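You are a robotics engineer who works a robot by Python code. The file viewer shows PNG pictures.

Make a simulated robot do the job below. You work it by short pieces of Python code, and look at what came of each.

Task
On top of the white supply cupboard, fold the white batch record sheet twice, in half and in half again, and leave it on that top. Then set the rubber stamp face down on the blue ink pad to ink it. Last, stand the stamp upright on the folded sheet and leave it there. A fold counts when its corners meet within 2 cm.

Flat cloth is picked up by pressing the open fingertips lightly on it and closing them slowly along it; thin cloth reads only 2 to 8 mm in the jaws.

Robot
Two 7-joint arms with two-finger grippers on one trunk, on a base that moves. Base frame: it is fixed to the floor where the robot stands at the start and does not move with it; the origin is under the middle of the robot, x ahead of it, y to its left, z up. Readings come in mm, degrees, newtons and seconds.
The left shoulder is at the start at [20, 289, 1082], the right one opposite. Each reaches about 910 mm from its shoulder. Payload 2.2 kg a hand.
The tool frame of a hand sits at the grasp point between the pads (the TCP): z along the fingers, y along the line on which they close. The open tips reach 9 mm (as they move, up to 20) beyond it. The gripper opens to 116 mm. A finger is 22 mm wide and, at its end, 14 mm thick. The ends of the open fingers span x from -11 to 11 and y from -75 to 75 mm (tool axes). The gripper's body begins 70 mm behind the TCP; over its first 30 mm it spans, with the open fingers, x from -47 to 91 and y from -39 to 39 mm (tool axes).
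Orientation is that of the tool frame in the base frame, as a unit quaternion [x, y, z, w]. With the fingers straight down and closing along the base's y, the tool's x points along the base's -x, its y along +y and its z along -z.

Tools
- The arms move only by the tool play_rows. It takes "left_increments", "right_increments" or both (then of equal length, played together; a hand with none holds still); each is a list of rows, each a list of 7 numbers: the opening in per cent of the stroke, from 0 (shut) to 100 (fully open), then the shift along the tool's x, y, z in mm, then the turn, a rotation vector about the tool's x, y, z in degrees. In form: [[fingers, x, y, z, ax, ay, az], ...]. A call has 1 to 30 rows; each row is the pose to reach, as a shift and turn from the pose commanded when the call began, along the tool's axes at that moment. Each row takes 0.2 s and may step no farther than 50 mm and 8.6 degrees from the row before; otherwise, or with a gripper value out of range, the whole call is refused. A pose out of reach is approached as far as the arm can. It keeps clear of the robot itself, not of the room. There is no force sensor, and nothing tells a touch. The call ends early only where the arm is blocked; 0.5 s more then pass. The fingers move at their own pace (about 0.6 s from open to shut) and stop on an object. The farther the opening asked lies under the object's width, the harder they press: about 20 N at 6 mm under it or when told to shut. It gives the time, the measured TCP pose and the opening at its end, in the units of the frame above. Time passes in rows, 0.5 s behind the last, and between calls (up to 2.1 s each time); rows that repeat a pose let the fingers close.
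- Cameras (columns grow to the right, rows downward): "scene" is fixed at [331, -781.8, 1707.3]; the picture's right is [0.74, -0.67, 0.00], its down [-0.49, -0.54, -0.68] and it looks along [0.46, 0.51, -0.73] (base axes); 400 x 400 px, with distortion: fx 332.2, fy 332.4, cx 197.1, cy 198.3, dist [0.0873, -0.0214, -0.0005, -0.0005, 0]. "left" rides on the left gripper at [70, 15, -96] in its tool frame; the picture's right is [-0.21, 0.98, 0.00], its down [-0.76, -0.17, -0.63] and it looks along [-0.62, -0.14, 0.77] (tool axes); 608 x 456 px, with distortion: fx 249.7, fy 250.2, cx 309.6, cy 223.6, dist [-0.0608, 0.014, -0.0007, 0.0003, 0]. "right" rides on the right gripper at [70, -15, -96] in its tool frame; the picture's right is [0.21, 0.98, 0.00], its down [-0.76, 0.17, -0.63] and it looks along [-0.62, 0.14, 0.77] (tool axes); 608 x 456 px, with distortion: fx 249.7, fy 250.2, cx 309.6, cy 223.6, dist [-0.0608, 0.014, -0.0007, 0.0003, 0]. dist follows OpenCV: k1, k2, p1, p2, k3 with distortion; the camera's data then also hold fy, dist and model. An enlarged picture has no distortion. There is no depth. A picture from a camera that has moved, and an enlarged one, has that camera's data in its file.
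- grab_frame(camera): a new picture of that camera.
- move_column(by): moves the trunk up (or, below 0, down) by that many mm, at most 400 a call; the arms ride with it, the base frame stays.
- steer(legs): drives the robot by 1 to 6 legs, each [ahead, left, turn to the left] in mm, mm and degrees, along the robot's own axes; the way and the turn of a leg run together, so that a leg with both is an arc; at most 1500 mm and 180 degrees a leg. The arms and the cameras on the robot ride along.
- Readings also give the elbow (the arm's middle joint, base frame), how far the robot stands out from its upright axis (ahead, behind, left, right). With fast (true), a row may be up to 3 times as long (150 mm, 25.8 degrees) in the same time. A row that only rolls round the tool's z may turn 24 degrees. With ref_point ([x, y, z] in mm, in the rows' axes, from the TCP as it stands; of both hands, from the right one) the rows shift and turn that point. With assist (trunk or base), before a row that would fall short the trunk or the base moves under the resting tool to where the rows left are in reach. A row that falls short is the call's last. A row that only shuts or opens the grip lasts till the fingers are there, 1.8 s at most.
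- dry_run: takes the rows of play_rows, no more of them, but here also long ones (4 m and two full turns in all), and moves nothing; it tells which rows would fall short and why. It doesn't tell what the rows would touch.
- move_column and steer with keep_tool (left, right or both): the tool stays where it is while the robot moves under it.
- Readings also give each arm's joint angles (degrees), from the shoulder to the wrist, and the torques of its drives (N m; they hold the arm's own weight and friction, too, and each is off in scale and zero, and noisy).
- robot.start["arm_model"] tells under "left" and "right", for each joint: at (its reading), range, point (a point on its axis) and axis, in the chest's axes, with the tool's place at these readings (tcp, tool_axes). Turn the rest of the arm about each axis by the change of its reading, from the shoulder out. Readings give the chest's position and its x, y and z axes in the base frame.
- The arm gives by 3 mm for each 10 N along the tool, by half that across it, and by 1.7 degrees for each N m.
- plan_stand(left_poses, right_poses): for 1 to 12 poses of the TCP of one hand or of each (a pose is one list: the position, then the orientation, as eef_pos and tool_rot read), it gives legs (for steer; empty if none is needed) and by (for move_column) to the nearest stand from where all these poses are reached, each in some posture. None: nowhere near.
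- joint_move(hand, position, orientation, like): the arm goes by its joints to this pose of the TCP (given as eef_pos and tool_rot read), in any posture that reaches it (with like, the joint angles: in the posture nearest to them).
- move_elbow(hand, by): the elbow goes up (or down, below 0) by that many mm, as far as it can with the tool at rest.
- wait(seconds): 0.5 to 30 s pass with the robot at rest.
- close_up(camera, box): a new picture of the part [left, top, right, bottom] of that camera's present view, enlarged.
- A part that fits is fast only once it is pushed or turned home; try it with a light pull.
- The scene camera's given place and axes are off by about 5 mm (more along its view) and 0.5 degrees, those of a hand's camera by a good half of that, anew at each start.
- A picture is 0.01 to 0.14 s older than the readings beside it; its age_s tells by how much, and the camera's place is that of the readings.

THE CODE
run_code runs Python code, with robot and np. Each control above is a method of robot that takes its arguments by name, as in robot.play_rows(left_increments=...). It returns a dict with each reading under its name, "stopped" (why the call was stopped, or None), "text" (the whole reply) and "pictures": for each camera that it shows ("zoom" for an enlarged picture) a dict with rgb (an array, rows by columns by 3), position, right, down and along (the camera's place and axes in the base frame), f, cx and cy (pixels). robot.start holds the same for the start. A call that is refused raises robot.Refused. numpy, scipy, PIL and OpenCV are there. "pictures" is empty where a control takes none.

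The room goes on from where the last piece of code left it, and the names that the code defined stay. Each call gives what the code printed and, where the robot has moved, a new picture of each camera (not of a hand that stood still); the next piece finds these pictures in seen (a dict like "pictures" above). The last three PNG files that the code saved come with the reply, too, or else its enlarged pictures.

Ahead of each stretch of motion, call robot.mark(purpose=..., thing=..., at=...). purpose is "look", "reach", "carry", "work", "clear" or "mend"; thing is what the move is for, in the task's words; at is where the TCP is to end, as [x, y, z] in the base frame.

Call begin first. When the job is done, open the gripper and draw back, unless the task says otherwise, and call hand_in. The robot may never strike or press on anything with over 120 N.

Request:
begin()

```text
The code runs in /workdir/runs/start0.
clock: 0.0
left_eef_pos: [574.1, 216.3, 1112.9]
left_tool_rot: [0.0, 1.0, 0.0, -0.001]
left_finger_gap: 114.7
left_joint angles: [148.1, -3.7, 6.8, 71.6, -0.5, -76.1, 7.8]
left_joint torques: [17.91, 2.49, 0.76, -12.63, -0.04, 0.01, 0.06]
left_elbow: [236.4, 260.3, 1371.8]
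right_eef_pos: [491.7, -237.7, 1025.6]
right_tool_rot: [0.0, 1.0, 0.0, 0.0]
right_finger_gap: 114.3
right_joint angles: [156.6, -5.7, 2.9, 100.9, 4.9, -55.3, 2.1]
right_joint torques: [13.79, 0.73, -0.91, -6.31, 0.03, 0.16, -0.1]
right_elbow: [193.8, -251.1, 1400.4]
trunk travel left (down, up): [-225.0, 265.0]
robot x, y, heading: [-0.7, 1.6, -0.0]
stands out: [621.0, 299.0, 349.0, 351.0]
chest position: [4.7, 0.9, 1081.0]
chest axes: [[1.0, 0.0, -0.0041], [0.0, 1.0, 0.0], [0.0041, 0.0, 1.0]]
at 0 s; pictures: scene, right, left
```

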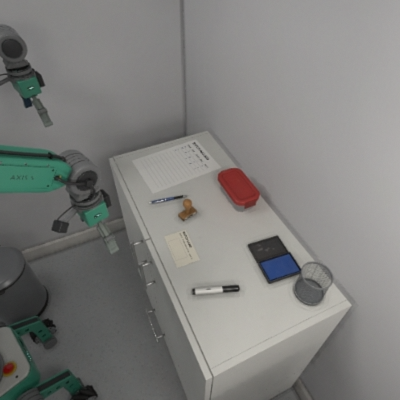

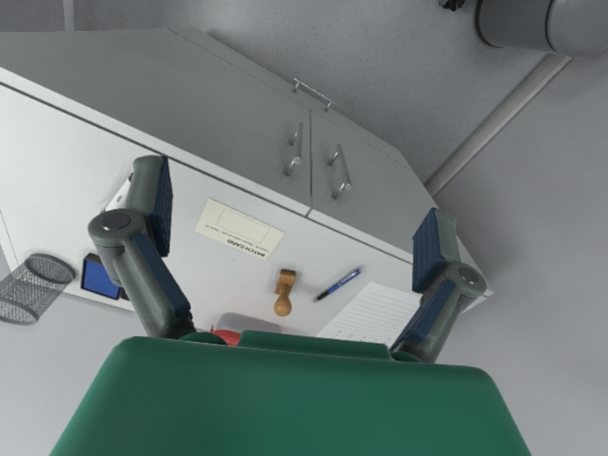

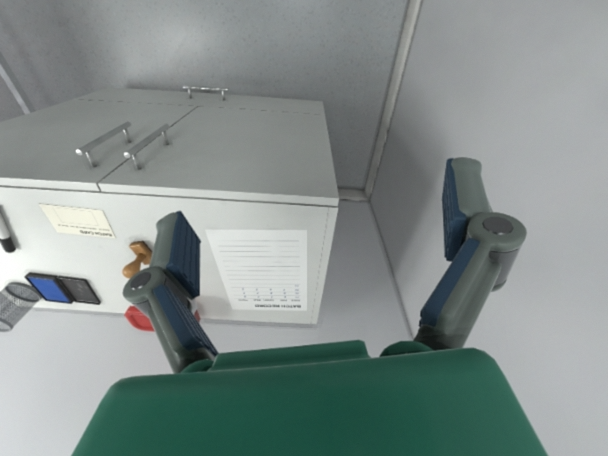

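```python
import cv2, json
from PIL import Image
print(robot.start.keys())
for k,v in robot.start['pictures'].items():
    print(k,{a:(b if a!='rgb' else b.shape) for a,b in v.items()})
print(robot.start['arm_model'])
def save(p,name,s=1):
    im=Image.fromarray(p['rgb'] if isinstance(p,dict) else p)
    if s!=1: im=im.resize((int(im.width*s),int(im.height*s)),Image.LANCZOS)
    im.save(name)
z1=robot.close_up(camera='scene',box=[100,120,260,280])
z2=robot.close_up(camera='left',box=[160,170,360,340])
z3=robot.close_up(camera='right',box=[230,230,430,350])
for z in (z1,z2,z3):
    print(z['text'], {a:(b if a!='rgb' else b.shape) for a,b in z['pictures']['zoom'].items()})
```

```text
dict_keys(['stopped', 'text', 'clock', 'left_eef_pos', 'left_tool_rot', 'left_finger_gap', 'left_joint angles', 'left_joint torques', 'left_elbow', 'right_eef_pos', 'right_tool_rot', 'right_finger_gap', 'right_joint angles', 'right_joint torques', 'right_elbow', 'trunk travel left (down, up)', 'robot x, y, heading', 'stands out', 'chest position', 'chest axes', 'pictures', 'arm_model'])
scene {'position': array([ 331. , -781.8, 1707.3]), 'right': array([ 0.7448, -0.6673,  0.    ]), 'down': array([-0.488 , -0.5447, -0.682 ]), 'along': array([ 0.4551,  0.508 , -0.7313]), 'f': 332.2, 'cx': 197.1, 'cy': 198.3, 'fy': 332.4, 'dist': array([ 0.0873, -0.0214, -0.0005, -0.0005,  0.    ]), 'model': 'radial', 'age_s': 0.098, 'rgb': (400, 400, 3)}
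right {'position': array([ 420.8, -253.2, 1122.1]), 'right': array([-0.2143,  0.9768,  0.0011]), 'down': array([0.7567, 0.1652, 0.6325]), 'along': array([ 0.6176,  0.1363, -0.7746]), 'f': 249.7, 'cx': 309.6, 'cy': 223.6, 'fy': 250.2, 'dist': array([-0.0608,  0.014 , -0.0007,  0.0003,  0.    ]), 'model': 'radial', 'age_s': 0.04, 'rgb': (456, 608, 3)}
left {'position': array([ 504.4,  230. , 1208.5]), 'right': array([ 2.156e-01,  9.765e-01, -1.000e-04]), 'down': array([ 0.7566, -0.167 ,  0.6322]), 'along': array([ 0.6173, -0.1363, -0.7748]), 'f': 249.7, 'cx': 309.6, 'cy': 223.6, 'fy': 250.2, 'dist': array([-0.0608,  0.014 , -0.0007,  0.0003,  0.    ]), 'model': 'radial', 'age_s': 0.024, 'rgb': (456, 608, 3)}
{'left': {'at': [148.09, -3.69, 6.76, 71.61, -0.49, -76.11, 7.8], 'range': [[-66.0, 170.0], [-23.0, 147.0], [-147.0, 147.0], [2.0, 144.0], [-164.0, 164.0], [-115.0, 115.0], [-172.0, 172.0]], 'point': [[15.6, 215.7, 1.1], [15.6, 288.6, 1.1], [72.8, 281.6, 93.8], [232.6, 261.5, 293.7], [343.5, 246.6, 299.1], [563.6, 216.5, 245.8], [564.0, 216.5, 190.8]], 'axis': [[0.0, -1.0, 0.0], [-0.851, 0.0, 0.5251], [-0.524, 0.0643, -0.8493], [0.1337, 0.991, -0.0074], [-0.9635, 0.1318, 0.2331], [-0.1357, -0.9908, -0.0008], [-0.0072, 0.0001, 1.0]], 'slides': [False, False, False, False, False, False, False], 'tcp': [565.1, 216.5, 38.2], 'tool_axes': [[-1.0, -0.0001, -0.0072], [-0.0001, 1.0, -0.0001], [0.0072, -0.0001, -1.0]]}, 'right': {'at': [156.55, -5.65, 2.89, 100.87, 4.88, -55.28, 2.14], 'range': [[-66.0, 170.0], [-23.0, 147.0], [-147.0, 147.0], [2.0, 144.0], [-164.0, 164.0], [-115.0, 115.0], [-172.0, 172.0]], 'point': [[15.6, -215.6, 1.1], [15.6, -288.5, 1.1], [58.4, -277.8, 101.0], [187.0, -251.1, 321.6], [293.2, -244.5, 286.7], [481.8, -237.5, 157.9], [482.2, -237.5, 102.9]],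 'axis': [[0.0, -1.0, 0.0], [0.919, 0.0, -0.3942], [0.3923, 0.0985, 0.9146], [-0.0851, 0.9939, -0.0706], [0.8255, 0.0306, -0.5636], [0.0372, -0.9993, 0.0002], [0.0073, 0.0, -1.0]], 'slides': [False, False, False, False, False, False, False], 'tcp': [483.3, -237.5, -49.7], 'tool_axes': [[-1.0, 0.0001, -0.0073], [0.0001, 1.0, 0.0], [0.0073, 0.0, -1.0]]}}
2.52 times; it has an f, cx and cy of its own {'position': array([ 331. , -781.8, 1707.3]), 'right': array([ 0.7448, -0.6673,  0.    ]), 'down': array([-0.488 , -0.5447, -0.682 ]), 'along': array([ 0.4551,  0.508 , -0.7313]), 'f': 835.5, 'cx': 242.2, 'cy': 195.5, 'age_s': 0.098, 'rgb': (400, 400, 3)}
2.60 times; it has an f, cx and cy of its own {'position': array([ 504.4,  230. , 1208.5]), 'right': array([ 2.156e-01,  9.765e-01, -1.000e-04]), 'down': array([ 0.7566, -0.167 ,  0.6322]), 'along': array([ 0.6173, -0.1363, -0.7748]), 'f': 648.3, 'cx': 438.5, 'cy': 142.0, 'age_s': 0.024, 'rgb': (454, 608, 3)}
2.96 times; it has an f, cx and cy of its own {'position': array([ 420.8, -253.2, 1122.1]), 'right': array([-0.2143,  0.9768,  0.0011]), 'down': array([0.7567, 0.1652, 0.6325]), 'along': array([ 0.6176,  0.1363, -0.7746]), 'f': 739.5, 'cx': 241.1, 'cy': 25.3, 'age_s': 0.04, 'rgb': (454, 608, 3)}
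at 0 s; pictures: 002_zoom.png, 003_zoom.png, 004_zoom.png
```

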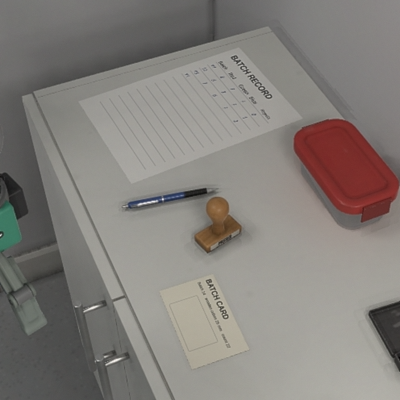

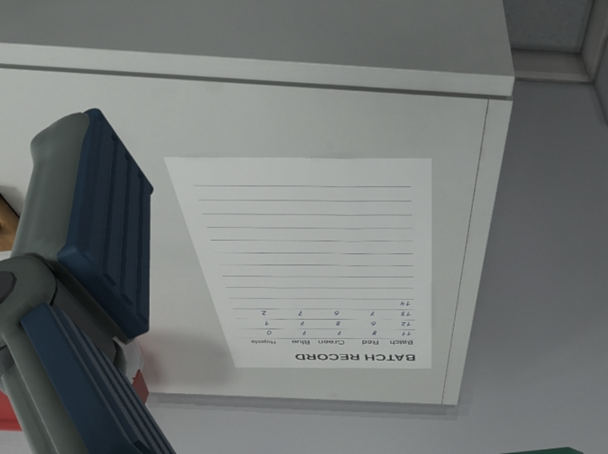

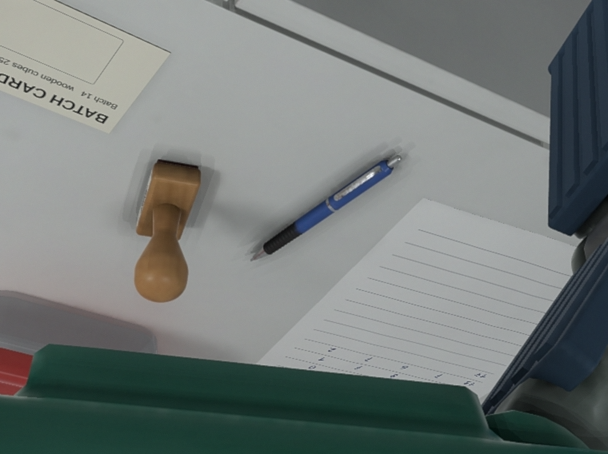

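```python
from scipy.spatial.transform import Rotation as R
def ray(p,uv):
    uv=np.array(uv,float)
    if 'dist' in p and p.get('dist') is not None:
        K=np.array([[p['f'],0,p['cx']],[0,p.get('fy',p['f']),p['cy']],[0,0,1.]])
        x,y=cv2.undistortPoints(uv.reshape(1,1,2),K,np.array(p['dist'])).ravel()
    else:
        x=(uv[0]-p['cx'])/p['f']; y=(uv[1]-p['cy'])/p['f']
    d=x*np.array(p['right'])+y*np.array(p['down'])+np.array(p['along'])
    return np.array(p['position'],float),d/np.linalg.norm(d)
def onz(p,uv,z):
    o,d=ray(p,uv); return o+d*(z-o[2])/d[2]
def tri(*obs):
    A=np.zeros((3,3));b=np.zeros(3);rs=[]
    for p,uv in obs:
        o,d=ray(p,uv);M=np.eye(3)-np.outer(d,d);A+=M;b+=M@o;rs.append((o,M))
    X=np.linalg.solve(A,b)
    return X,[round(float(np.linalg.norm(M@(X-o))),1) for o,M in rs]
def proj(p,X):
    X=np.atleast_2d(np.array(X,float))-p['position']
    c=np.stack([X@p['right'],X@p['down'],X@p['along']],1)
    x=c[:,0]/c[:,2];y=c[:,1]/c[:,2]
    if p.get('dist') is not None:
        k1,k2,p1,p2,k3=p['dist'];r2=x*x+y*y;f=1+k1*r2+k2*r2*r2+k3*r2**3
        x,y=x*f+2*p1*x*y+p2*(r2+2*x*x),y*f+p1*(r2+2*y*y)+2*p2*x*y
    return np.stack([x*p['f']+p['cx'],y*p.get('fy',p['f'])+p['cy']],1)
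np.set_printoptions(precision=1,suppress=True)
Z1,Z2,Z3=[z['pictures']['zoom'] for z in (z1,z2,z3)]
print('near right',tri((Z1,(130,183)),(Z2,(164,156)),(Z3,(424,198))))
print('near left',tri((Z1,(79,101)),(Z2,(431,158))))
print('far left',tri((Z1,(239,48)),(Z2,(431,368))))
print('far right',tri((Z1,(302,117)),(Z2,(235,367))))
print('cup corner',tri((Z1,(22,96)),(Z2,(514,77))), tri((Z1,(269,27)),(Z2,(457,404))))
print('knob',tri((Z1,(218,208)),(Z3,(161,274))))
def zoom(cam,box):
    return robot.close_up(camera=cam,box=box)['pictures']['zoom']
Z4=zoom('scene',[230,220,350,320]);Z5=zoom('left',[0,230,170,340]);Z6=zoom('scene',[155,180,220,245])
```

```text
near right (array([774.6, -48.6, 826.2]), [5.8, 2.2, 6.6])
near left (array([819. , 154.7, 831.9]), [0.2, 0.2])
far left (array([1104.2,   89.5,  830. ]), [0.0, 0.0])
far right (array([1057.9, -110.8,  831. ]), [0.8, 0.8])
cup corner (array([758.5, 227.3, 831.5]), [0.5, 0.5]) (array([1185.7,  101.1,  828.1]), [0.3, 0.3])
knob (array([ 797.8, -214.2,  889.4]), [4.5, 4.5])
at 0 s; pictures: 005_zoom.png, 006_zoom.png, 007_zoom.png
```

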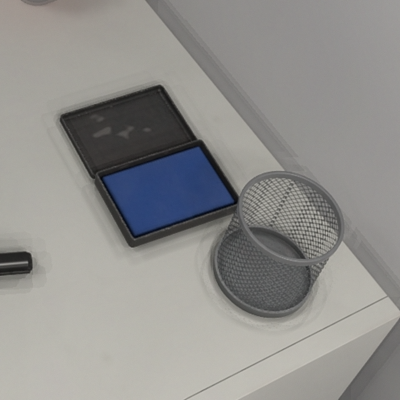

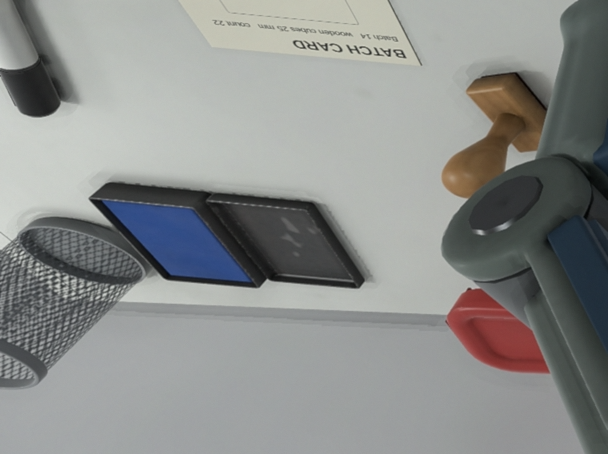

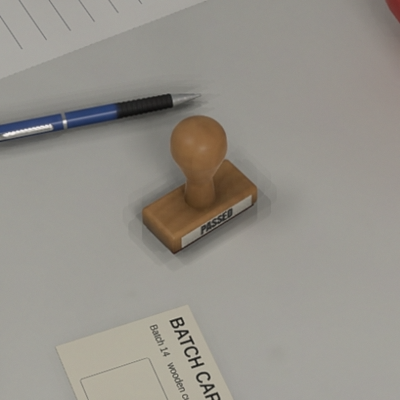

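```python
S0=robot.start['pictures']['scene'];L0=robot.start['pictures']['left'];R0=robot.start['pictures']['right']
zt=830
for n,a,b in [('NR',(130,183),(164,156)),('NL',(79,101),(431,158)),('FL',(239,48),(431,368)),('FR',(302,117),(235,367))]:
    print(n,onz(Z1,a,zt),onz(Z2,b,zt),tri((Z1,a),(Z2,b)))
print('cupboard',[onz(S0,u,zt) for u in [(108,158),(208,131),(351,304),(211,375)]])
print('pen',onz(Z1,(122,206),zt+5),onz(Z1,(219,190),zt+5),onz(Z3,(401,157),zt+5),onz(Z3,(251,259),zt+5))
print('stamp knob',tri((Z6,(198,144)),(Z5,(468,173))),tri((Z6,(198,144)),(Z3,(161,274))))
print('stamp base',[onz(Z6,u,zt+20) for u in [(142,211),(176,238),(257,189),(225,160)]])
print('pad',[tri((Z4,a),(Z5,b)) for a,b in [((102,178),(194,208)),((134,236),(103,200)),((235,202),(170,276)),((199,147),(253,280))]])
print('pad',[onz(Z4,a,zt+14) for a in [(102,178),(134,236),(235,202),(199,147)]])
print('cup',onz(Z4,(262,270),zt),onz(Z4,(291,217),zt+100))
print('box',[onz(Z1,u,zt+55) for u in [(294,137),(340,118),(399,185),(350,214)]])
print('card',[onz(Z1,u,zt) for u in [(160,291),(212,274),(249,349),(192,369)]])
print('marker',[onz(S0,u,zt+8) for u in [(192,291),(240,288)]])
def ortho(p,x0,x1,y0,y1,z,s=2):
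    xs=np.arange(x1,x0,-1/s);ys=np.arange(y1,y0,-1/s)
    X,Y=np.meshgrid(xs,ys,indexing='ij')
    uv=proj(p,np.stack([X.ravel(),Y.ravel(),np.full(X.size,z)],1)).reshape(X.shape+(2,)).astype(np.float32)
    return cv2.remap(p['rgb'],uv[...,0],uv[...,1],cv2.INTER_CUBIC)
save(ortho(S0,400,1300,-900,350,830,0.8),'o.png')
```

```text
NR [771.9 -44.8 830. ] [774.1 -45.2 830. ] (array([772.7, -44.7, 830.4]), [0.9, 0.9])
NL [820.3 156.9 830. ] [820.2 154.4 830. ] (array([819. , 154.7, 831.9]), [0.2, 0.2])
FL [1104.2   89.5  830. ] [1104.2   89.5  830. ] (array([1104.2,   89.5,  830. ]), [0.0, 0.0])
FR [1059.8 -109.4  830. ] [1058.  -111.3  830. ] (array([1057.9, -110.8,  831. ]), [0.8, 0.8])
cupboard [array([757.4, 233.1, 830. ]), array([1184.9,   98.9,  830. ]), array([ 926.8, -747.8,  830. ]), array([ 518.1, -622.6,  830. ])]
pen [734.  -77.8 835. ] [ 856.2 -145.6  835. ] [727.1 -89.7 835. ] [ 847.4 -152.5  835. ]
stamp knob (array([ 800.3, -208.8,  889.5]), [0.3, 0.3]) (array([ 796.5, -214.4,  890.2]), [4.4, 4.4])
stamp base [array([ 767.6, -198.4,  850. ]), array([ 769.1, -225.4,  850. ]), array([ 825.1, -228.6,  850. ]), array([ 826.1, -200.6,  850. ])]
pad [(array([ 836.9, -503. ,  838.6]), [1.6, 1.6]), (array([ 814. , -559.3,  838.6]), [2.2, 2.2]), (array([ 904.5, -597.3,  839.9]), [1.6, 1.6]), (array([ 926.8, -540.7,  838.5]), [0.6, 0.6])]
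pad [array([ 831.9, -505.2,  844. ]), array([ 808.6, -561.1,  844. ]), array([ 899.9, -598.6,  844. ]), array([ 922.3, -542.5,  844. ])]
cup [ 872.1 -650.6  830. ] [ 864.7 -653.9  930. ]
box [array([ 975.1, -174.6,  885. ]), array([1054.2, -190.4,  885. ]), array([1014.8, -338.5,  885. ]), array([ 926.3, -330.3,  885. ])]
card [array([ 684.5, -227.4,  830. ]), array([ 752.7, -251.3,  830. ]), array([ 711.5, -369.6,  830. ]), array([ 641.6, -344.6,  830. ])]
marker [array([ 622.4, -435. ,  838. ]), array([ 730.3, -518.9,  838. ])]
at 0 s; pictures: o.png
```

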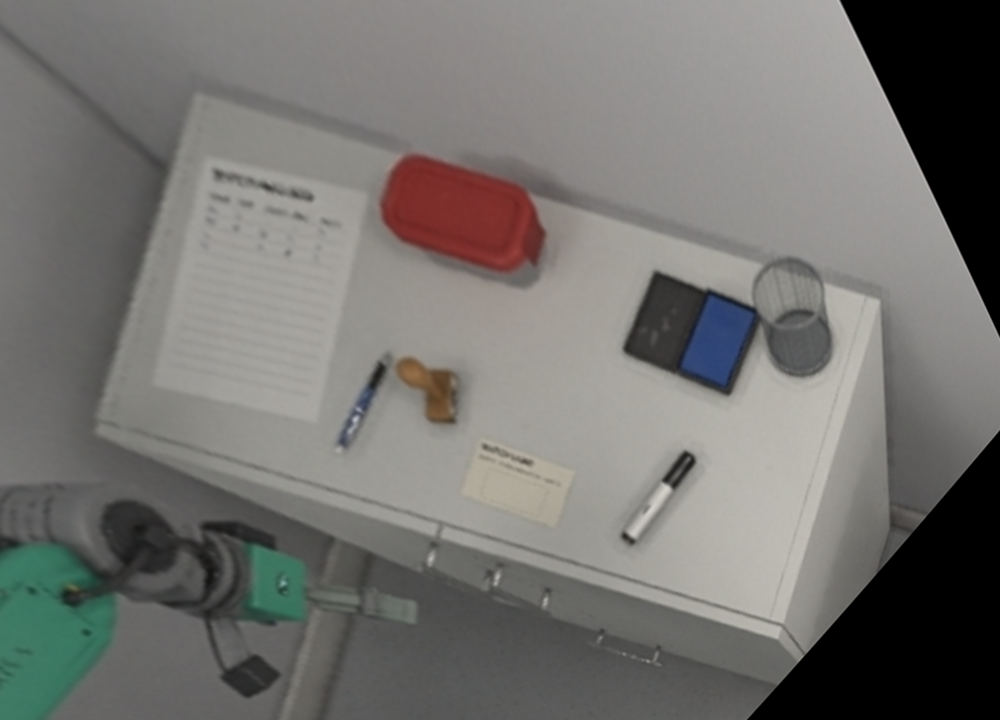

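```python
Za=zoom('left',[200,215,320,320]);Zb=zoom('scene',[125,135,225,200]);Zc=zoom('scene',[40,140,150,265])
```

```text
at 0 s; pictures: 008_zoom.png, 009_zoom.png, 010_zoom.png
```

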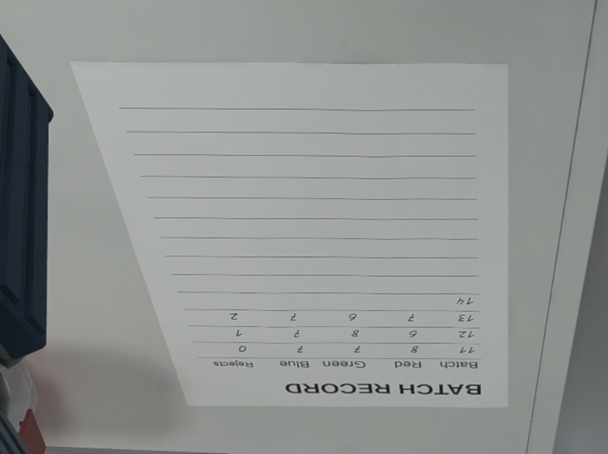

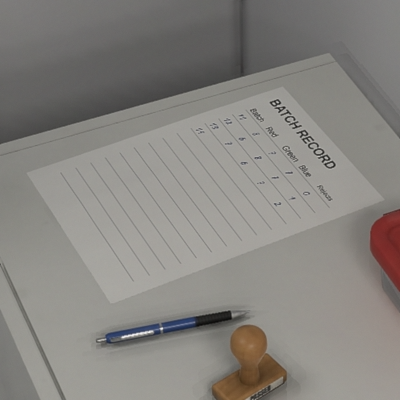

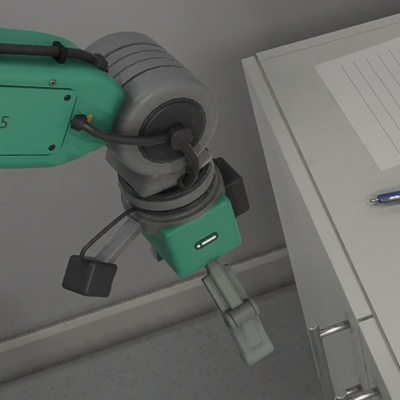

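```python
for n,a,b in [('NR',(111,303),(70,61)),('NL',(27,173),(508,64)),('FL',(282,86),(508,407)),('FR',(384,200),(189,405))]:
    print(n,onz(Zb,a,830.5),onz(Za,b,830.5),tri((Zb,a),(Za,b)))
print('floor corner',onz(L0,(368,198),0),onz(L0,(405,30),0),onz(L0,(340,197),0))
print('front edge',[onz(Z2,u,830) for u in [(514,77),(0,43),(512,97),(0,66)]],'back',[onz(Z2,u,830) for u in [(457,404),(150,393)]])
o=ortho(Za,750,1120,-130,180,830.5,3)
o2=np.clip((o.astype(float)-110)*3.5,0,255).astype(np.uint8)
save(o2,'o.png')
```

```text
NR [772.9 -46.5 830.5] [774.5 -45.5 830.5] (array([774. , -45.6, 830. ]), [0.7, 0.7])
NL [818.7 155.8 830.5] [820.6 154.7 830.5] (array([818.7, 154.9, 831.8]), [0.6, 0.6])
FL [1105.    91.8  830.5] [1104.3   90.   830.5] (array([1103.6,   90.4,  831.5]), [0.4, 0.4])
FR [1057.4 -112.6  830.5] [1057.9 -109.5  830.5] (array([1059.5, -110.8,  828.8]), [0.5, 0.5])
floor corner [1353.9  388.4    0. ] [593.4 593.3   0. ] [1312.4  230.7    0. ]
front edge [array([760.2, 227.4, 830. ]), array([ 659. , -105.1,  830. ]), array([776.8, 223.5, 830. ]), array([ 675.1, -116.6,  830. ])] back [array([1181.7,  101.8,  830. ]), array([1085.9, -223.9,  830. ])]
at 0 s; pictures: o.png
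```

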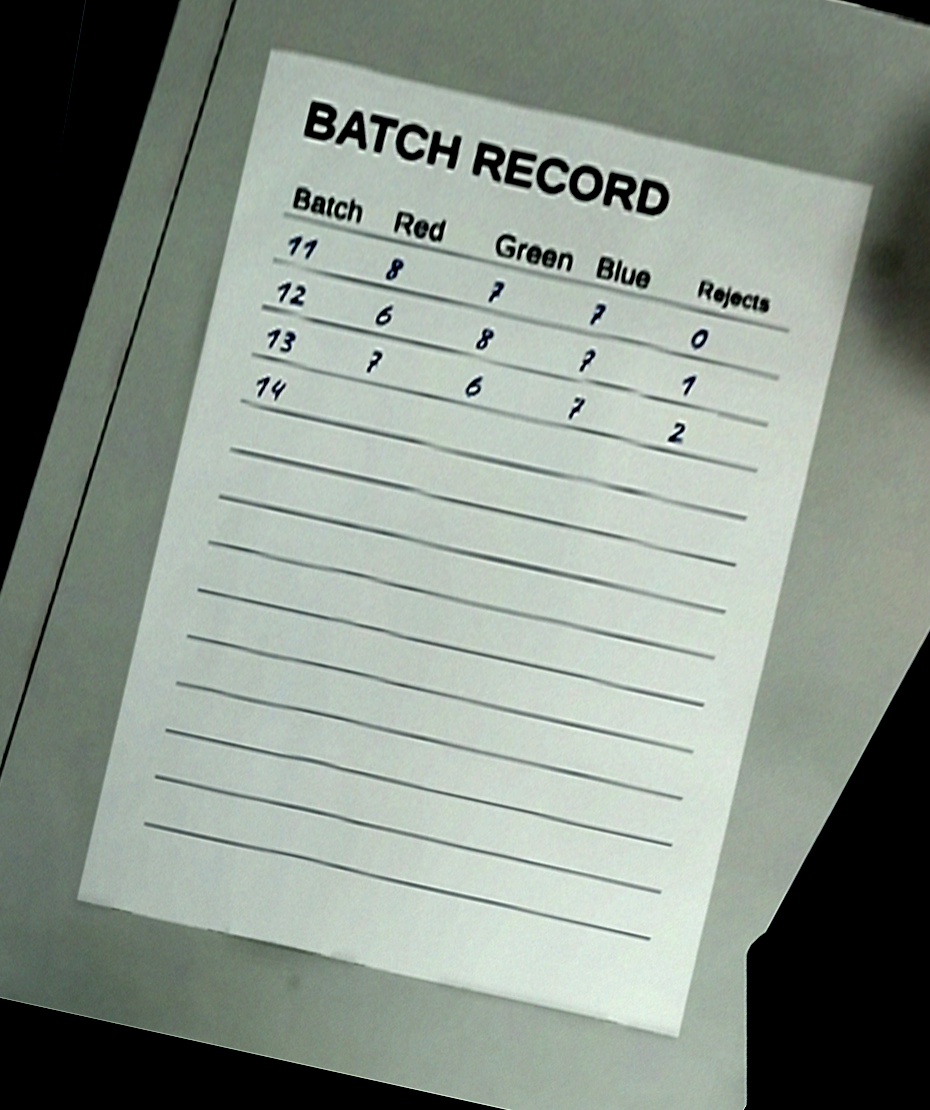

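```python
th=np.radians(-16.5)
U=np.array([np.cos(th),np.sin(th),0]);V=np.array([-np.sin(th),np.cos(th),0]);W=np.array([0,0,1.])
C0=np.array([759.,227.,830.]);MC=np.stack([U,V,W],1)
def c2b(p): return C0+np.array(p,float)@MC.T
def b2c(p): return (np.array(p,float)-C0)@MC
Zd=zoom('scene',[0,290,110,400]);Ze=zoom('scene',[95,140,145,190]);Zf=zoom('left',[290,170,380,235])
for u in [(55,325),(57,343),(97,395),(80,380)]:
    print(u,[onz(S0,u,z) for z in (50,120,200)])
print('robot',b2c([0,0,0]))
print('handles',[b2c(tri((S0,a),(R0,b))[0]) for a,b in [((147,310),(333,103)),((157,340),(293,79))]])
```

```text
(55, 325) [array([268.7, 200.4,  50. ]), array([271.3, 158.9, 120. ]), array([274.3, 111.5, 200. ])]
(57, 343) [array([238.1, 113.1,  50. ]), array([242. ,  75.3, 120. ]), array([246.5,  32.1, 200. ])]
(97, 395) [array([ 268.9, -205.5,   50. ]), array([ 271.5, -229.9,  120. ]), array([ 274.5, -257.7,  200. ])]
(80, 380) [array([ 242.8, -103.8,   50. ]), array([ 246.5, -132.4,  120. ]), array([ 250.8, -165.2,  200. ])]
robot [-663.3 -433.2 -830. ]
handles [array([ -44.5, -389.4, -579.3]), array([ -48.4, -536.4, -565.1])]
at 0 s; pictures: 011_zoom.png, 012_zoom.png, 013_zoom.png
```

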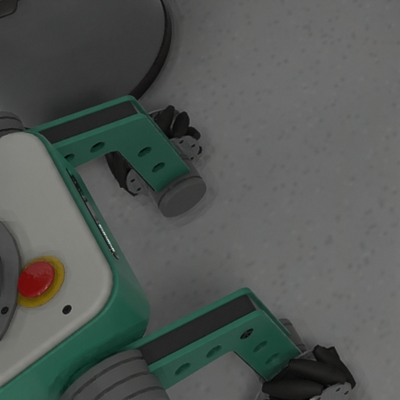

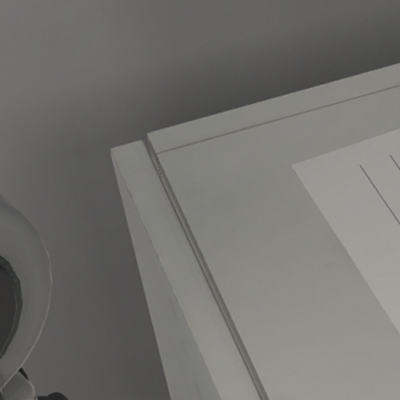

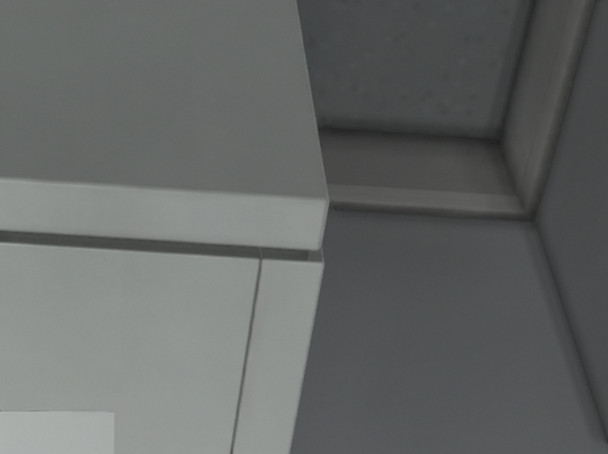

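```python
Zg=zoom('scene',[0,230,110,340]);Zh=zoom('right',[428,0,608,135])
print('bin floor rim (scene)',[b2c(onz(S0,u,5)) for u in [(47,295),(44,308),(37,317),(40,280)]])
print('bin floor rim (right)',[b2c(onz(R0,u,5)) for u in [(475,15),(478,35),(490,46),(480,0)]])
print('wall skirting',[b2c(onz(Zf,u,0)) for u in [(500,140),(530,0),(320,127)]],[b2c(onz(Zf,u,100)) for u in [(533,220),(605,10),(330,210)]])
AM=robot.start['arm_model']
def fk(h,q,all=False):
    m=AM[h];Rm=np.eye(3);t=np.zeros(3);pts=[]
    for i in range(7):
        a=np.array(m['axis'][i]);a=a/np.linalg.norm(a);p=np.array(m['point'][i])
        pts.append(Rm@p+t)
        Ri=R.from_rotvec(a*np.radians(q[i]-m['at'][i])).as_matrix()
        t=Rm@(p-Ri@p)+t;Rm=Rm@Ri
    P=Rm@np.array(m['tcp'])+t;Rt=Rm@np.array(m['tool_axes']).T
    return (P,Rt,np.array(pts)) if all else (P,Rt)
print(fk('left',AM['left']['at'],True))
print(robot.dry_run(left_increments=[[100,0,0,50,0,0,0],[100,0,0,100,0,0,90]]))
```

```text
bin floor rim (scene) [array([-484.8,   46.9, -825. ]), array([-508.8,  -22.1, -825. ]), array([-546.7,  -56.4, -825. ]), array([-506.3,  157.3, -825. ])]
bin floor rim (right) [array([-507.7,  -61. , -825. ]), array([-473.9,   -3.3, -825. ]), array([-474.5,   65. , -825. ]), array([-544. ,  -79.5, -825. ])]
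wall skirting [array([ 469.7,  290.1, -830. ]), array([ 341.4,  286.9, -830. ]), array([ 467.8,  138. , -830. ])] [array([ 481.6,  302. , -730. ]), array([ 296.9,  313.5, -730. ]), array([ 483.6,  139.5, -730. ])]
(array([565.1, 216.5,  38.2]), array([[-1., -0.,  0.],
       [-0.,  1., -0.],
       [-0., -0., -1.]]), array([[ 15.6, 215.7,   1.1],
       [ 15.6, 288.6,   1.1],
       [ 72.8, 281.6,  93.8],
       [232.6, 261.5, 293.7],
       [343.5, 246.6, 299.1],
       [563.6, 216.5, 245.8],
       [564. , 216.5, 190.8]]))
{'stopped': None, 'text': 'every row is in reach', 'every row is in reach': '', 'pictures': {}}
at 0 s; pictures: scene, 014_zoom.png, 015_zoom.png
```

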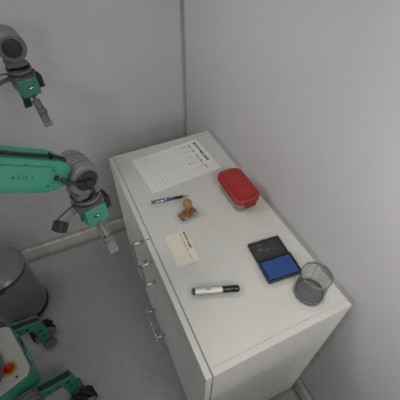

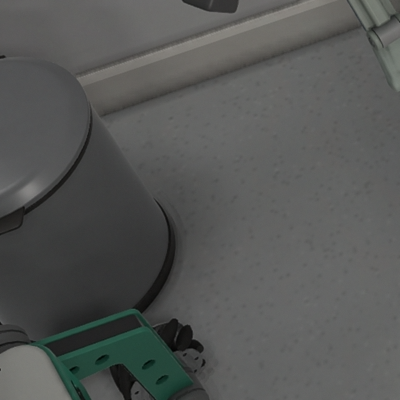

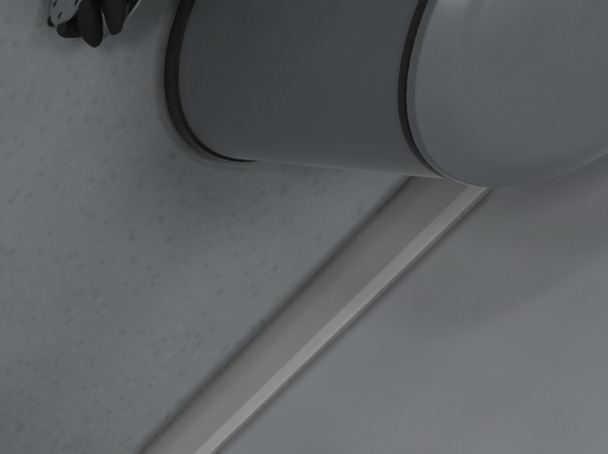

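```python
def circ(P):
    P=np.array(P)[:,:2];A=np.c_[2*P,np.ones(len(P))];s=np.linalg.lstsq(A,(P**2).sum(1),rcond=None)[0]
    return s[:2],np.sqrt(s[2]+s[0]**2+s[1]**2)
P=[onz(Zh,u,0) for u in [(172,10),(164,60),(168,110),(190,145),(220,160)]]+[onz(Zg,u,0) for u in [(168,215),(175,245),(167,280),(145,308)]]
print(np.array(P),circ(P),b2c(np.r_[circ(P)[0],0]))
for z in (350,400,450,500):
    P1=[onz(Zh,u,z) for u in [(425,5),(412,60),(415,120),(450,172),(500,187),(560,175)]];P2=[onz(Zg,u,z) for u in [(10,57),(60,70),(90,105),(85,145),(55,185),(25,205)]]
    print(z,circ(P1),circ(P2),onz(Zg,(10,222),z-10))
print('wheel',[onz(Zh,u,70) for u in [(95,46),(130,22),(65,38),(50,20),(140,0)]])
print('wheel',[onz(Zd,u,100) for u in [(170,106),(200,135),(355,385),(335,348)]])
Zi=zoom('right',[420,0,520,60]);Zj=zoom('scene',[0,295,66,361])
```

```text
[[220.  298.6   0. ]
 [257.4 316.3   0. ]
 [294.2 348.4   0. ]
 [316.7 394.    0. ]
 [321.4 437.8   0. ]
 [320.6 446.9   0. ]
 [306.8 393.6   0. ]
 [273.6 349.5   0. ]
 [231.3 330.5   0. ]] (array([214. , 417.7]), np.float64(104.458655010802)) [-576.7   28.1 -830. ]
350 (array([183.6, 431.2]), np.float64(137.26673645484234)) (array([195.6, 446.9]), np.float64(126.29234975472929)) [176.1 321.1 340. ]
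400 (array([198.9, 386.9]), np.float64(128.37755523229873)) (array([200.6, 401.7]), np.float64(121.64001240282697)) [181.7 280.8 390. ]
450 (array([214.3, 342.6]), np.float64(119.48837400805667)) (array([205.6, 356.4]), np.float64(116.98767505092621)) [187.4 240.5 440. ]
500 (array([229.7, 298.2]), np.float64(110.59919278420763)) (array([210.6, 311.1]), np.float64(112.3353376997735)) [193.1 200.1 490. ]
wheel [array([273.2, 204.7,  70. ]), array([249.4, 228.5,  70. ]), array([274.3, 171.2,  70. ]), array([265.4, 148.7,  70. ]), array([233. , 228.3,  70. ])]
wheel [array([259.1, 224.7, 100. ]), array([271. , 161.8, 100. ]), array([ 270.7, -227.8,  100. ]), array([ 273.3, -178.5,  100. ])]
at 0 s; pictures: 018_zoom.png, 019_zoom.png
```

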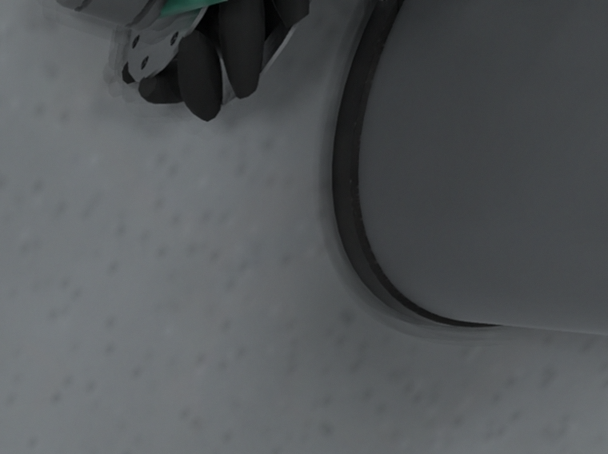

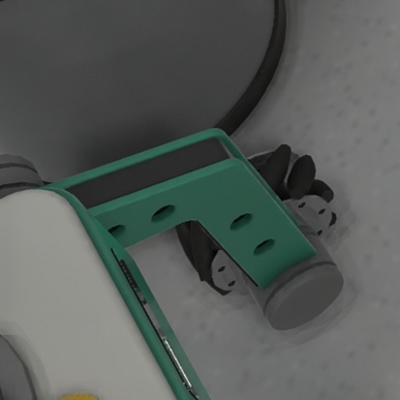

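```python
ST=dict(robot.start)
def upd(r):
    for k,v in r.items():
        if k not in('pictures',): ST[k]=v
    return r
def show(r=None):
    for h in ('left','right'):
        Rc=MC.T@R.from_quat(ST[h+'_tool_rot']).as_matrix()
        print(h,'c',b2c(ST[h+'_eef_pos']),'z',np.round(Rc[:,2],3).tolist(),'x',np.round(Rc[:,0],3).tolist(),'gap',ST[h+'_finger_gap'],'elbow',b2c(ST[h+'_elbow']))
        print('   q',ST[h+'_joint angles'],'tau',ST[h+'_joint torques'])
    print('t',ST['clock'],'stopped',ST['stopped'],'chest',b2c(ST['chest position']))
robot.mark(purpose='reach',thing='batch record sheet',at=[867,69,1113])
r=upd(robot.steer(legs=[[270,-45,-8.5]]));print(r['text']);show()
```

```text
clock: 2.5
left_eef_pos: [869.3, 70.0, 1112.4]
left_tool_rot: [0.071, 0.997, 0.001, -0.001]
left_finger_gap: 114.7
left_joint angles: [148.0, -3.7, 6.8, 71.5, -0.5, -76.2, 7.8]
left_joint torques: [18.61, 2.48, 0.67, -12.42, -0.06, 0.11, 0.02]
left_elbow: [541.9, 159.8, 1375.0]
right_eef_pos: [722.3, -367.3, 1026.4]
right_tool_rot: [0.071, 0.997, 0.0, -0.001]
right_finger_gap: 114.3
right_joint angles: [156.5, -5.6, 2.9, 100.8, 4.9, -55.4, 2.1]
right_joint torques: [14.25, 0.34, -1.09, -6.24, 0.02, 0.22, -0.08]
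right_elbow: [423.1, -338.0, 1399.8]
trunk travel left (down, up): [-225.0, 265.0]
robot x, y, heading: [267.1, -65.3, -8.1]
stands out: [621.0, 311.0, 349.0, 351.0]
chest position: [273.0, -64.3, 1081.0]
chest axes: [[0.99, -0.1408, -0.0038], [0.1408, 0.99, 0.0], [0.0038, -0.0005, 1.0]]
left c [ 150.3 -119.2  282.4] z [-0.002, 0.002, -1.0] x [-0.989, -0.145, 0.002] gap 114.7 elbow [-189.1 -126.1  545. ]
   q [148.0, -3.7, 6.8, 71.5, -0.5, -76.2, 7.8] tau [18.61, 2.48, 0.67, -12.42, -0.06, 0.11, 0.02]
right c [ 133.6 -580.2  196.4] z [-0.002, -0.0, -1.0] x [-0.989, -0.145, 0.002] gap 114.3 elbow [-161.6 -637.1  569.8]
   q [156.5, -5.6, 2.9, 100.8, 4.9, -55.4, 2.1] tau [14.25, 0.34, -1.09, -6.24, 0.02, 0.22, -0.08]
t 2.5 stopped None chest [-383.3 -417.3  251. ]
at 2 s; pictures: scene, right, left
```

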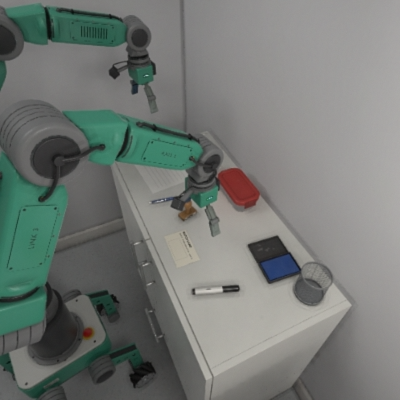

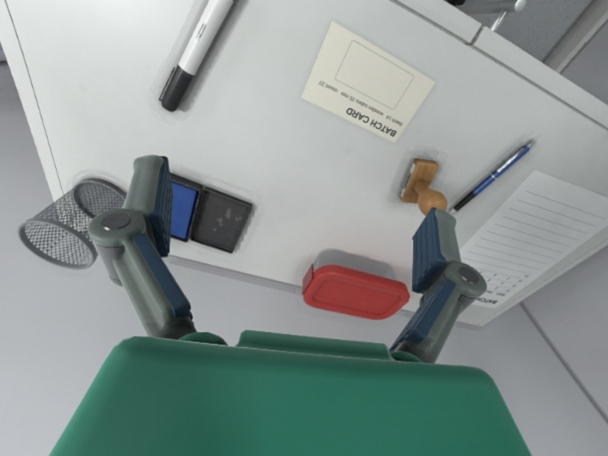

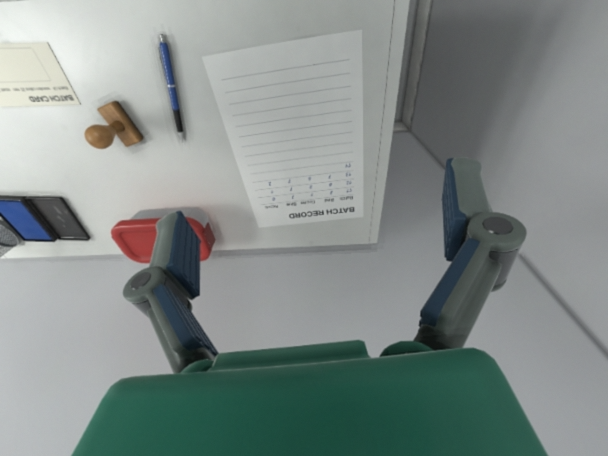

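```python
L1=seen['left'];R1=seen['right'];S1=seen['scene']
Zk=zoom('left',[170,10,450,260]);Zl=zoom('right',[380,110,608,340]);Zm=zoom('left',[70,20,230,160])
```

```text
at 2 s; pictures: 022_zoom.png, 023_zoom.png, 024_zoom.png
```

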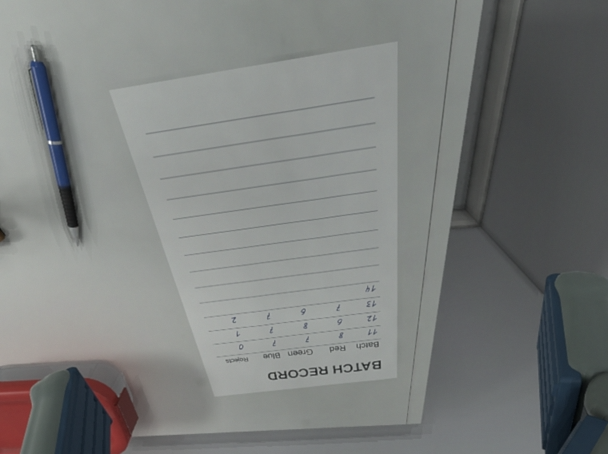

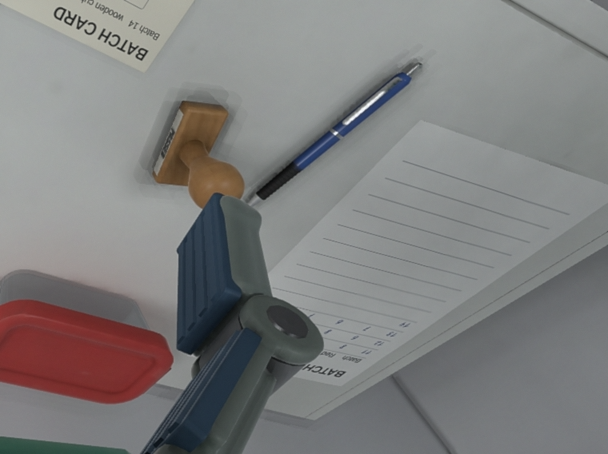

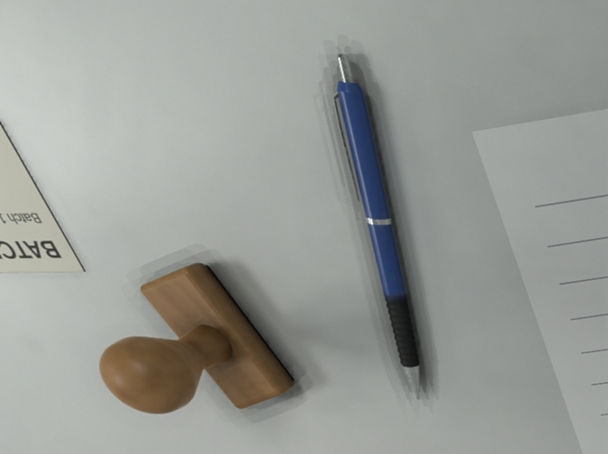

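```python
cs={'NR':((109,90),(70,61)),'NL':((397,42),(508,64)),'FL':((396,377),(508,407)),'FR':((215,396),(189,405))}
for n,(a,b) in cs.items():
    X,e=tri((Zk,a),(Za,b));print(n,b2c(X),e,b2c(onz(Zk,a,831)),b2c(onz(Za,b,831)))
print('R: NR',b2c(onz(Zl,(420,120),831)),b2c(onz(Z3,(424,198),831)),b2c(tri((Zl,(420,120)),(Z3,(424,198)))[0]),b2c(tri((Zl,(420,120)),(Zk,(109,90)))[0]))
for z in (824,827,830,833):
    P={n:onz(Zk,a,z) for n,(a,b) in cs.items()}
    print(z,[round(np.linalg.norm(P[a]-P[b]),1) for a,b in [('NR','NL'),('FR','FL'),('NR','FR'),('NL','FL')]])
print('left edge',[b2c(onz(Zk,u,830)) for u in [(483,0),(452,210),(421,423),(140,436)]])
print('pen',[b2c(onz(Zm,u,835)) for u in [(341,55),(419,398)]])
print('knob',b2c(tri((Zm,(151,374)),(Z6,(198,144)),(Z5,(468,173)))[0]),b2c(tri((Zl,(216,187)),(Z3,(161,274)))[0]))

from scipy.optimize import least_squares
from scipy.spatial.transform import Slerp
def chest():
    return np.array(ST['chest position']),np.array(ST['chest axes']).T
def fkc(h,q):
    c,A=chest();P,Rt,pts=fk(h,q,True)
    return b2c(c+A@P),MC.T@A@Rt,b2c(c+pts@A.T)
def ik(h,p,Rc,q0=None):
    q0=np.array(ST[h+'_joint angles'] if q0 is None else q0,float);rg=np.array(AM[h]['range'])
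    def f(q):
        P,Rt,_=fkc(h,q)
        return np.r_[P-p,200*R.from_matrix(Rt@Rc.T).as_rotvec(),0.02*(q-q0)]
    s=least_squares(f,np.clip(q0,rg[:,0]+2.1,rg[:,1]-2.1),bounds=(rg[:,0]+2,rg[:,1]-2))
    return s.x,np.linalg.norm(s.fun[:6]),fkc(h,s.x)[2][3]
def Rax(z,x):
    z=np.array(z,float);z/=np.linalg.norm(z);x=np.array(x,float);x-=z*(x@z);x/=np.linalg.norm(x)
    return np.stack([x,np.cross(z,x),z],1)
def Rp(p):  # pitch below +u, camera on the left
    a=np.radians(p);return Rax([np.cos(a),0,-np.sin(a)],[0,1,0])
def Rq(p):  # pitch below -v, camera on the near side
    a=np.radians(p);return Rax([0,-np.cos(a),-np.sin(a)],[-1,0,0])
q=None
for nm,p,Rc in [('slide0',[200,-105,9],Rp(90)),('slide1',[85,-25,9],Rp(90)),('grip1',[-15,-75,5],Rp(40)),('mid',[110,-75,150],Rp(90)),('end',[245,-75,25],Rp(105)),('end120',[245,-75,25],Rp(115)),('grip2',[190,15,5],Rq(40)),('mid2',[190,-75,110],Rq(90)),('end2',[190,-160,25],Rq(140))]:
    q,e,el=ik('left',np.array(p),Rc,q);print(nm,q,round(e,1),el)
```

```text
NR [  99.3 -260.6   -7.4] [0.1, 0.1] [  98.8 -257.4    1. ] [  91.8 -256.6    1. ]
NL [ 86.4 -51.3  -7.4] [0.2, 0.2] [ 86.3 -52.5   1. ] [ 79.1 -51.9   1. ]
FL [381.4 -32.8  -6.6] [0.3, 0.3] [375.3 -34.7   1. ] [369.2 -33.3   1. ]
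FR [ 394.8 -241.1   -7.1] [0.1, 0.1] [ 388.2 -238.4    1. ] [ 381.4 -237.5    1. ]
R: NR [  96.5 -274.2    1. ] [  87.4 -273.2    1. ] [  97.5 -262.6   -9.5] [  98.5 -261.5  -10.1]
824 [np.float64(209.1), np.float64(207.8), np.float64(295.3), np.float64(295.0)]
827 [np.float64(207.5), np.float64(206.2), np.float64(293.0), np.float64(292.7)]
830 [np.float64(205.8), np.float64(204.6), np.float64(290.7), np.float64(290.4)]
833 [np.float64(204.2), np.float64(202.9), np.float64(288.4), np.float64(288.1)]
left edge [array([68.7,  2.1,  0. ]), array([200.9,   1.2,   0. ]), array([448.4,  -0.1,   0. ]), array([ 446.1, -343.8,    0. ])]
pen [array([  70.6, -298.6,    5. ]), array([ 206.5, -322.4,    5. ])]
knob [ 166.4 -405.4   58. ] [ 169.9 -411.4   51.6]
slide0 [117.2   7.1  22.6  69.3 -29.2 -54.  -75.6] 0.0 [-82.6 -48.1 392.1]
slide1 [131.2  18.1  12.8  97.9 -34.9 -39.8 -75.4] 0.0 [-146.6   17.1  458.4]
grip1 [ 132.2   12.    -0.1  142.   -10.5   56.5 -101.8] 19.5 [-139.5  -13.3  468.2]
mid [144.9   0.8   4.2  91.6  -3.8 -53.5 -93.1] 0.0 [-178.3  -92.8  532.1]
end [ 92.9  -3.7   3.4  10.5  -4.3 -96.2 -94.1] 6.0 [ -46.  -101.5  239.6]
end120 [  92.5   -4.     2.5   10.2   -4.1 -101.   -94.1] 30.7 [ -46.  -103.   236.7]
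grip2 [ 98.9  22.1   9.1  38.2  31.2 -86.6 -35.6] 0.0 [-93.4  51.3 274.4]
mid2 [129.5 -11.3 -11.2  71.1  18.2 -60.6 -16.1] 0.0 [-108.  -150.9  456.5]
end2 [111.9 -21.   15.3  60.6 -54.9 -79.1  43.5] 0.0 [ -69.5 -218.9  349.5]
at 2 s; pictures: none, as the robot has not moved
```

```python
C0[2]=822.5
print('front',[b2c(onz(Z2,u,820)) for u in [(514,77),(0,43)]],'top front',[b2c(onz(Z2,u,822.5)) for u in [(512,99),(0,68)]],'left',[b2c(onz(Zk,u,822.5)) for u in [(483,0),(421,423)]])
CMD={};GR={'left':100,'right':100}
def meas(h): return b2c(ST[h+'_eef_pos']),MC.T@R.from_quat(ST[h+'_tool_rot']).as_matrix()
def sync(*hs):
    for h in hs or ('left','right'): CMD[h]=meas(h)
def rows_of(h,poses):
    p0,R0_=CMD[h];out=[]
    for p,Rc,g in poses:
        out.append([float(g)]+[float(a) for a in R0_.T@(np.array(p,float)-p0)]+[float(a) for a in np.degrees(R.from_matrix(R0_.T@Rc).as_rotvec())])
    return out
from scipy.interpolate import PchipInterpolator
from scipy.spatial.transform import RotationSpline
def path(h,wps,start=None):
    """wps: (rows, pos, rot, opening); smooth path through them"""
    p0,R0_,g0=start if start is not None else (*CMD[h],GR[h])
    T=np.r_[0,np.cumsum([w[0] for w in wps])]
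    P=np.array([p0]+[np.array(w[1],float) for w in wps]);G=[g0]+[w[3] for w in wps]
    Rs=R.from_matrix([R0_]+[w[2] for w in wps]);t=np.arange(1,T[-1]+1)
    Pi=PchipInterpolator(T,P)(t);Ri=Slerp(T,Rs)(t).as_matrix();Gi=np.interp(t,T,G)
    return list(zip(Pi,Ri,Gi))
def steps(h,poses):
    pp=[CMD[h][0]]+[np.array(a[0]) for a in poses];rr=[CMD[h][1]]+[a[1] for a in poses]
    return max(np.linalg.norm(a-b) for a,b in zip(pp,pp[1:])),max(np.degrees(R.from_matrix(a.T@b).magnitude()) for a,b in zip(rr,rr[1:]))
def dry(left=None,right=None):
    kw={}
    for h,ps in (('left',left),('right',right)):
        if ps: kw[h+'_increments']=rows_of(h,ps);print(h,len(ps),'max step',np.round(steps(h,ps),1))
    t=robot.dry_run(**kw)['text'];print(t);return t
def play(left=None,right=None,**k):
    kw=dict(k)
    for h,ps in (('left',left),('right',right)):
        if ps: kw[h+'_increments']=rows_of(h,ps)
    r=upd(robot.play_rows(**kw))
    for h,ps in (('left',left),('right',right)):
        if ps:
            CMD[h]=(np.array(ps[-1][0],float),ps[-1][1]);GR[h]=ps[-1][2]
            m=meas(h);print(h,'meas-cmd',m[0]-CMD[h][0],np.degrees(R.from_matrix(m[1]@CMD[h][1].T).as_rotvec()))
    if r['stopped']: print('STOPPED',r['text'])
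    return r
def Rz(a): return R.from_euler('z',a,degrees=True).as_matrix()
def mark(p,t,at): robot.mark(purpose=p,thing=t,at=[float(round(a)) for a in c2b(at)])
NLc=np.array([86.4,-51.3,0]);sa=3.65
pS=NLc+Rz(sa)@np.array([140,-70,0])
mark('reach','batch record sheet',pS+[0,0,24])
upd(robot.move_column(by=80,keep_tool='both'));sync();show()
ps=path('left',[(10,pS+[0,0,75],Rz(sa+16)@Rp(90),100),(3,pS+[0,0,24],Rz(sa)@Rp(90),100)])
if 'every row' in dry(left=ps):
    play(left=ps);show()
```

```text
front [array([ 7.6,  2.6, -2.5]), array([   4.9, -354.1,   -2.5])] top front [array([25. ,  3.4,  0. ]), array([  24. , -359.5,    0. ])] left [array([68.5,  4.5,  0. ]), array([455.7,   2.2,   0. ])]
left c [ 150.6 -120.3  290.4] z [-0.002, 0.002, -1.0] x [-0.989, -0.145, 0.002] gap 114.7 elbow [-171.3 -126.5  615.1]
   q [144.7, -4.0, 6.6, 79.7, -0.6, -64.7, 7.9] tau [19.27, 2.52, 0.25, -12.54, -0.02, 0.03, -0.08]
right c [ 134.2 -581.1  202.4] z [-0.002, -0.0, -1.0] x [-0.989, -0.145, 0.002] gap 114.3 elbow [-120.5 -631.9  633.1]
   q [149.4, -6.0, 3.0, 105.1, 5.2, -43.9, 2.0] tau [15.25, 0.28, -0.8, -5.64, 0.12, 0.08, -0.05]
t 4.4 stopped None chest [-382.4 -417.1  337.4]
left 13 max step [28.2  7.9]
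every row is in reach
left meas-cmd [-2.9  1.2  1.6] [-0.2  0.1  0. ]
left c [ 227.7 -111.    25.6] z [-0.002, -0.003, -1.0] x [-0.064, 0.998, -0.003] gap 114.7 elbow [-56.5 -65.5 418.1]
   q [107.3, 3.8, 21.8, 59.1, -27.7, -52.8, -74.1] tau [23.8, 1.16, 2.65, -10.72, -0.06, 0.1, 0.01]
right c [ 135.4 -580.7  202.9] z [-0.002, -0.0, -1.0] x [-0.989, -0.145, 0.002] gap 114.3 elbow [-125.4 -631.3  634.6]
   q [149.5, -6.0, 3.1, 105.2, 5.2, -43.9, 2.0] tau [14.75, 0.52, -0.84, -5.41, 0.02, 0.15, -0.09]
t 8.1 stopped None chest [-382.1 -417.7  337.6]
at 8 s; pictures: scene, left
```

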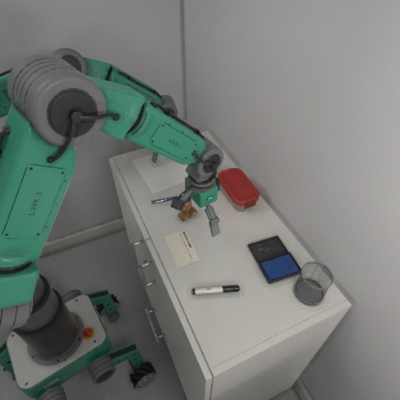

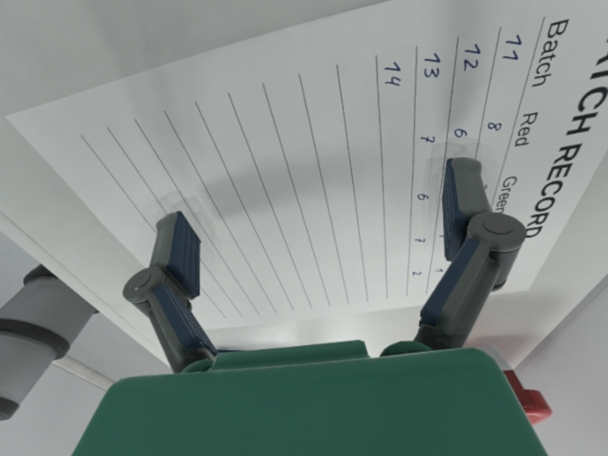

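```python
L2=seen['left']
def toolpt(h,p):
    return np.array(ST[h+'_eef_pos'])+np.atleast_2d(np.array(p,float))@R.from_quat(ST[h+'_tool_rot']).as_matrix().T
print(proj(L2,toolpt('left',[[11,57.35,9],[-11,57.35,9],[11,-57.35,9],[-11,-57.35,9],[11,72,9],[11,-72,9]])))
print('NL',b2c(tri((L2,(5,116)),(Zk,(397,42)))[0]),tri((L2,(5,116)),(Zk,(397,42)))[1],b2c(onz(L2,(5,116),822.5)))
print('FR',b2c(tri((L2,(529,290)),(Zk,(215,396)))[0]),b2c(onz(L2,(529,290),822.5)))
for a,b in [((80,134),(374,98)),((376,55),(377,278)),((462,133),(340,319)),((416,273),(239,335))]:
    X,e=tri((L2,a),(Zk,b));print(b2c(X),e)
Zn=zoom('left',[410,120,530,240]);Zo=zoom('left',[120,180,240,300])
```

```text
[[428.8 155.2]
 [425.6 195.2]
 [197.7 200.8]
 [216.5 232.2]
 [461.7 149.1]
 [172.9 206. ]]
NL [ 86.3 -50.9   1.5] [0.4, 0.4] [ 84.3 -50.6   0. ]
FR [ 394.9 -240.6    1.4] [ 397.8 -243.3    0. ]
[117.6 -65.4   1.6] [0.8, 0.8]
[265.6 -57.   -9.3] [0.2, 0.2]
[304.6 -94.4   0.6] [1.4, 1.4]
[ 299.8 -195.8    9.8] [7.9, 7.9]
at 8 s; pictures: 029_zoom.png, 030_zoom.png
```

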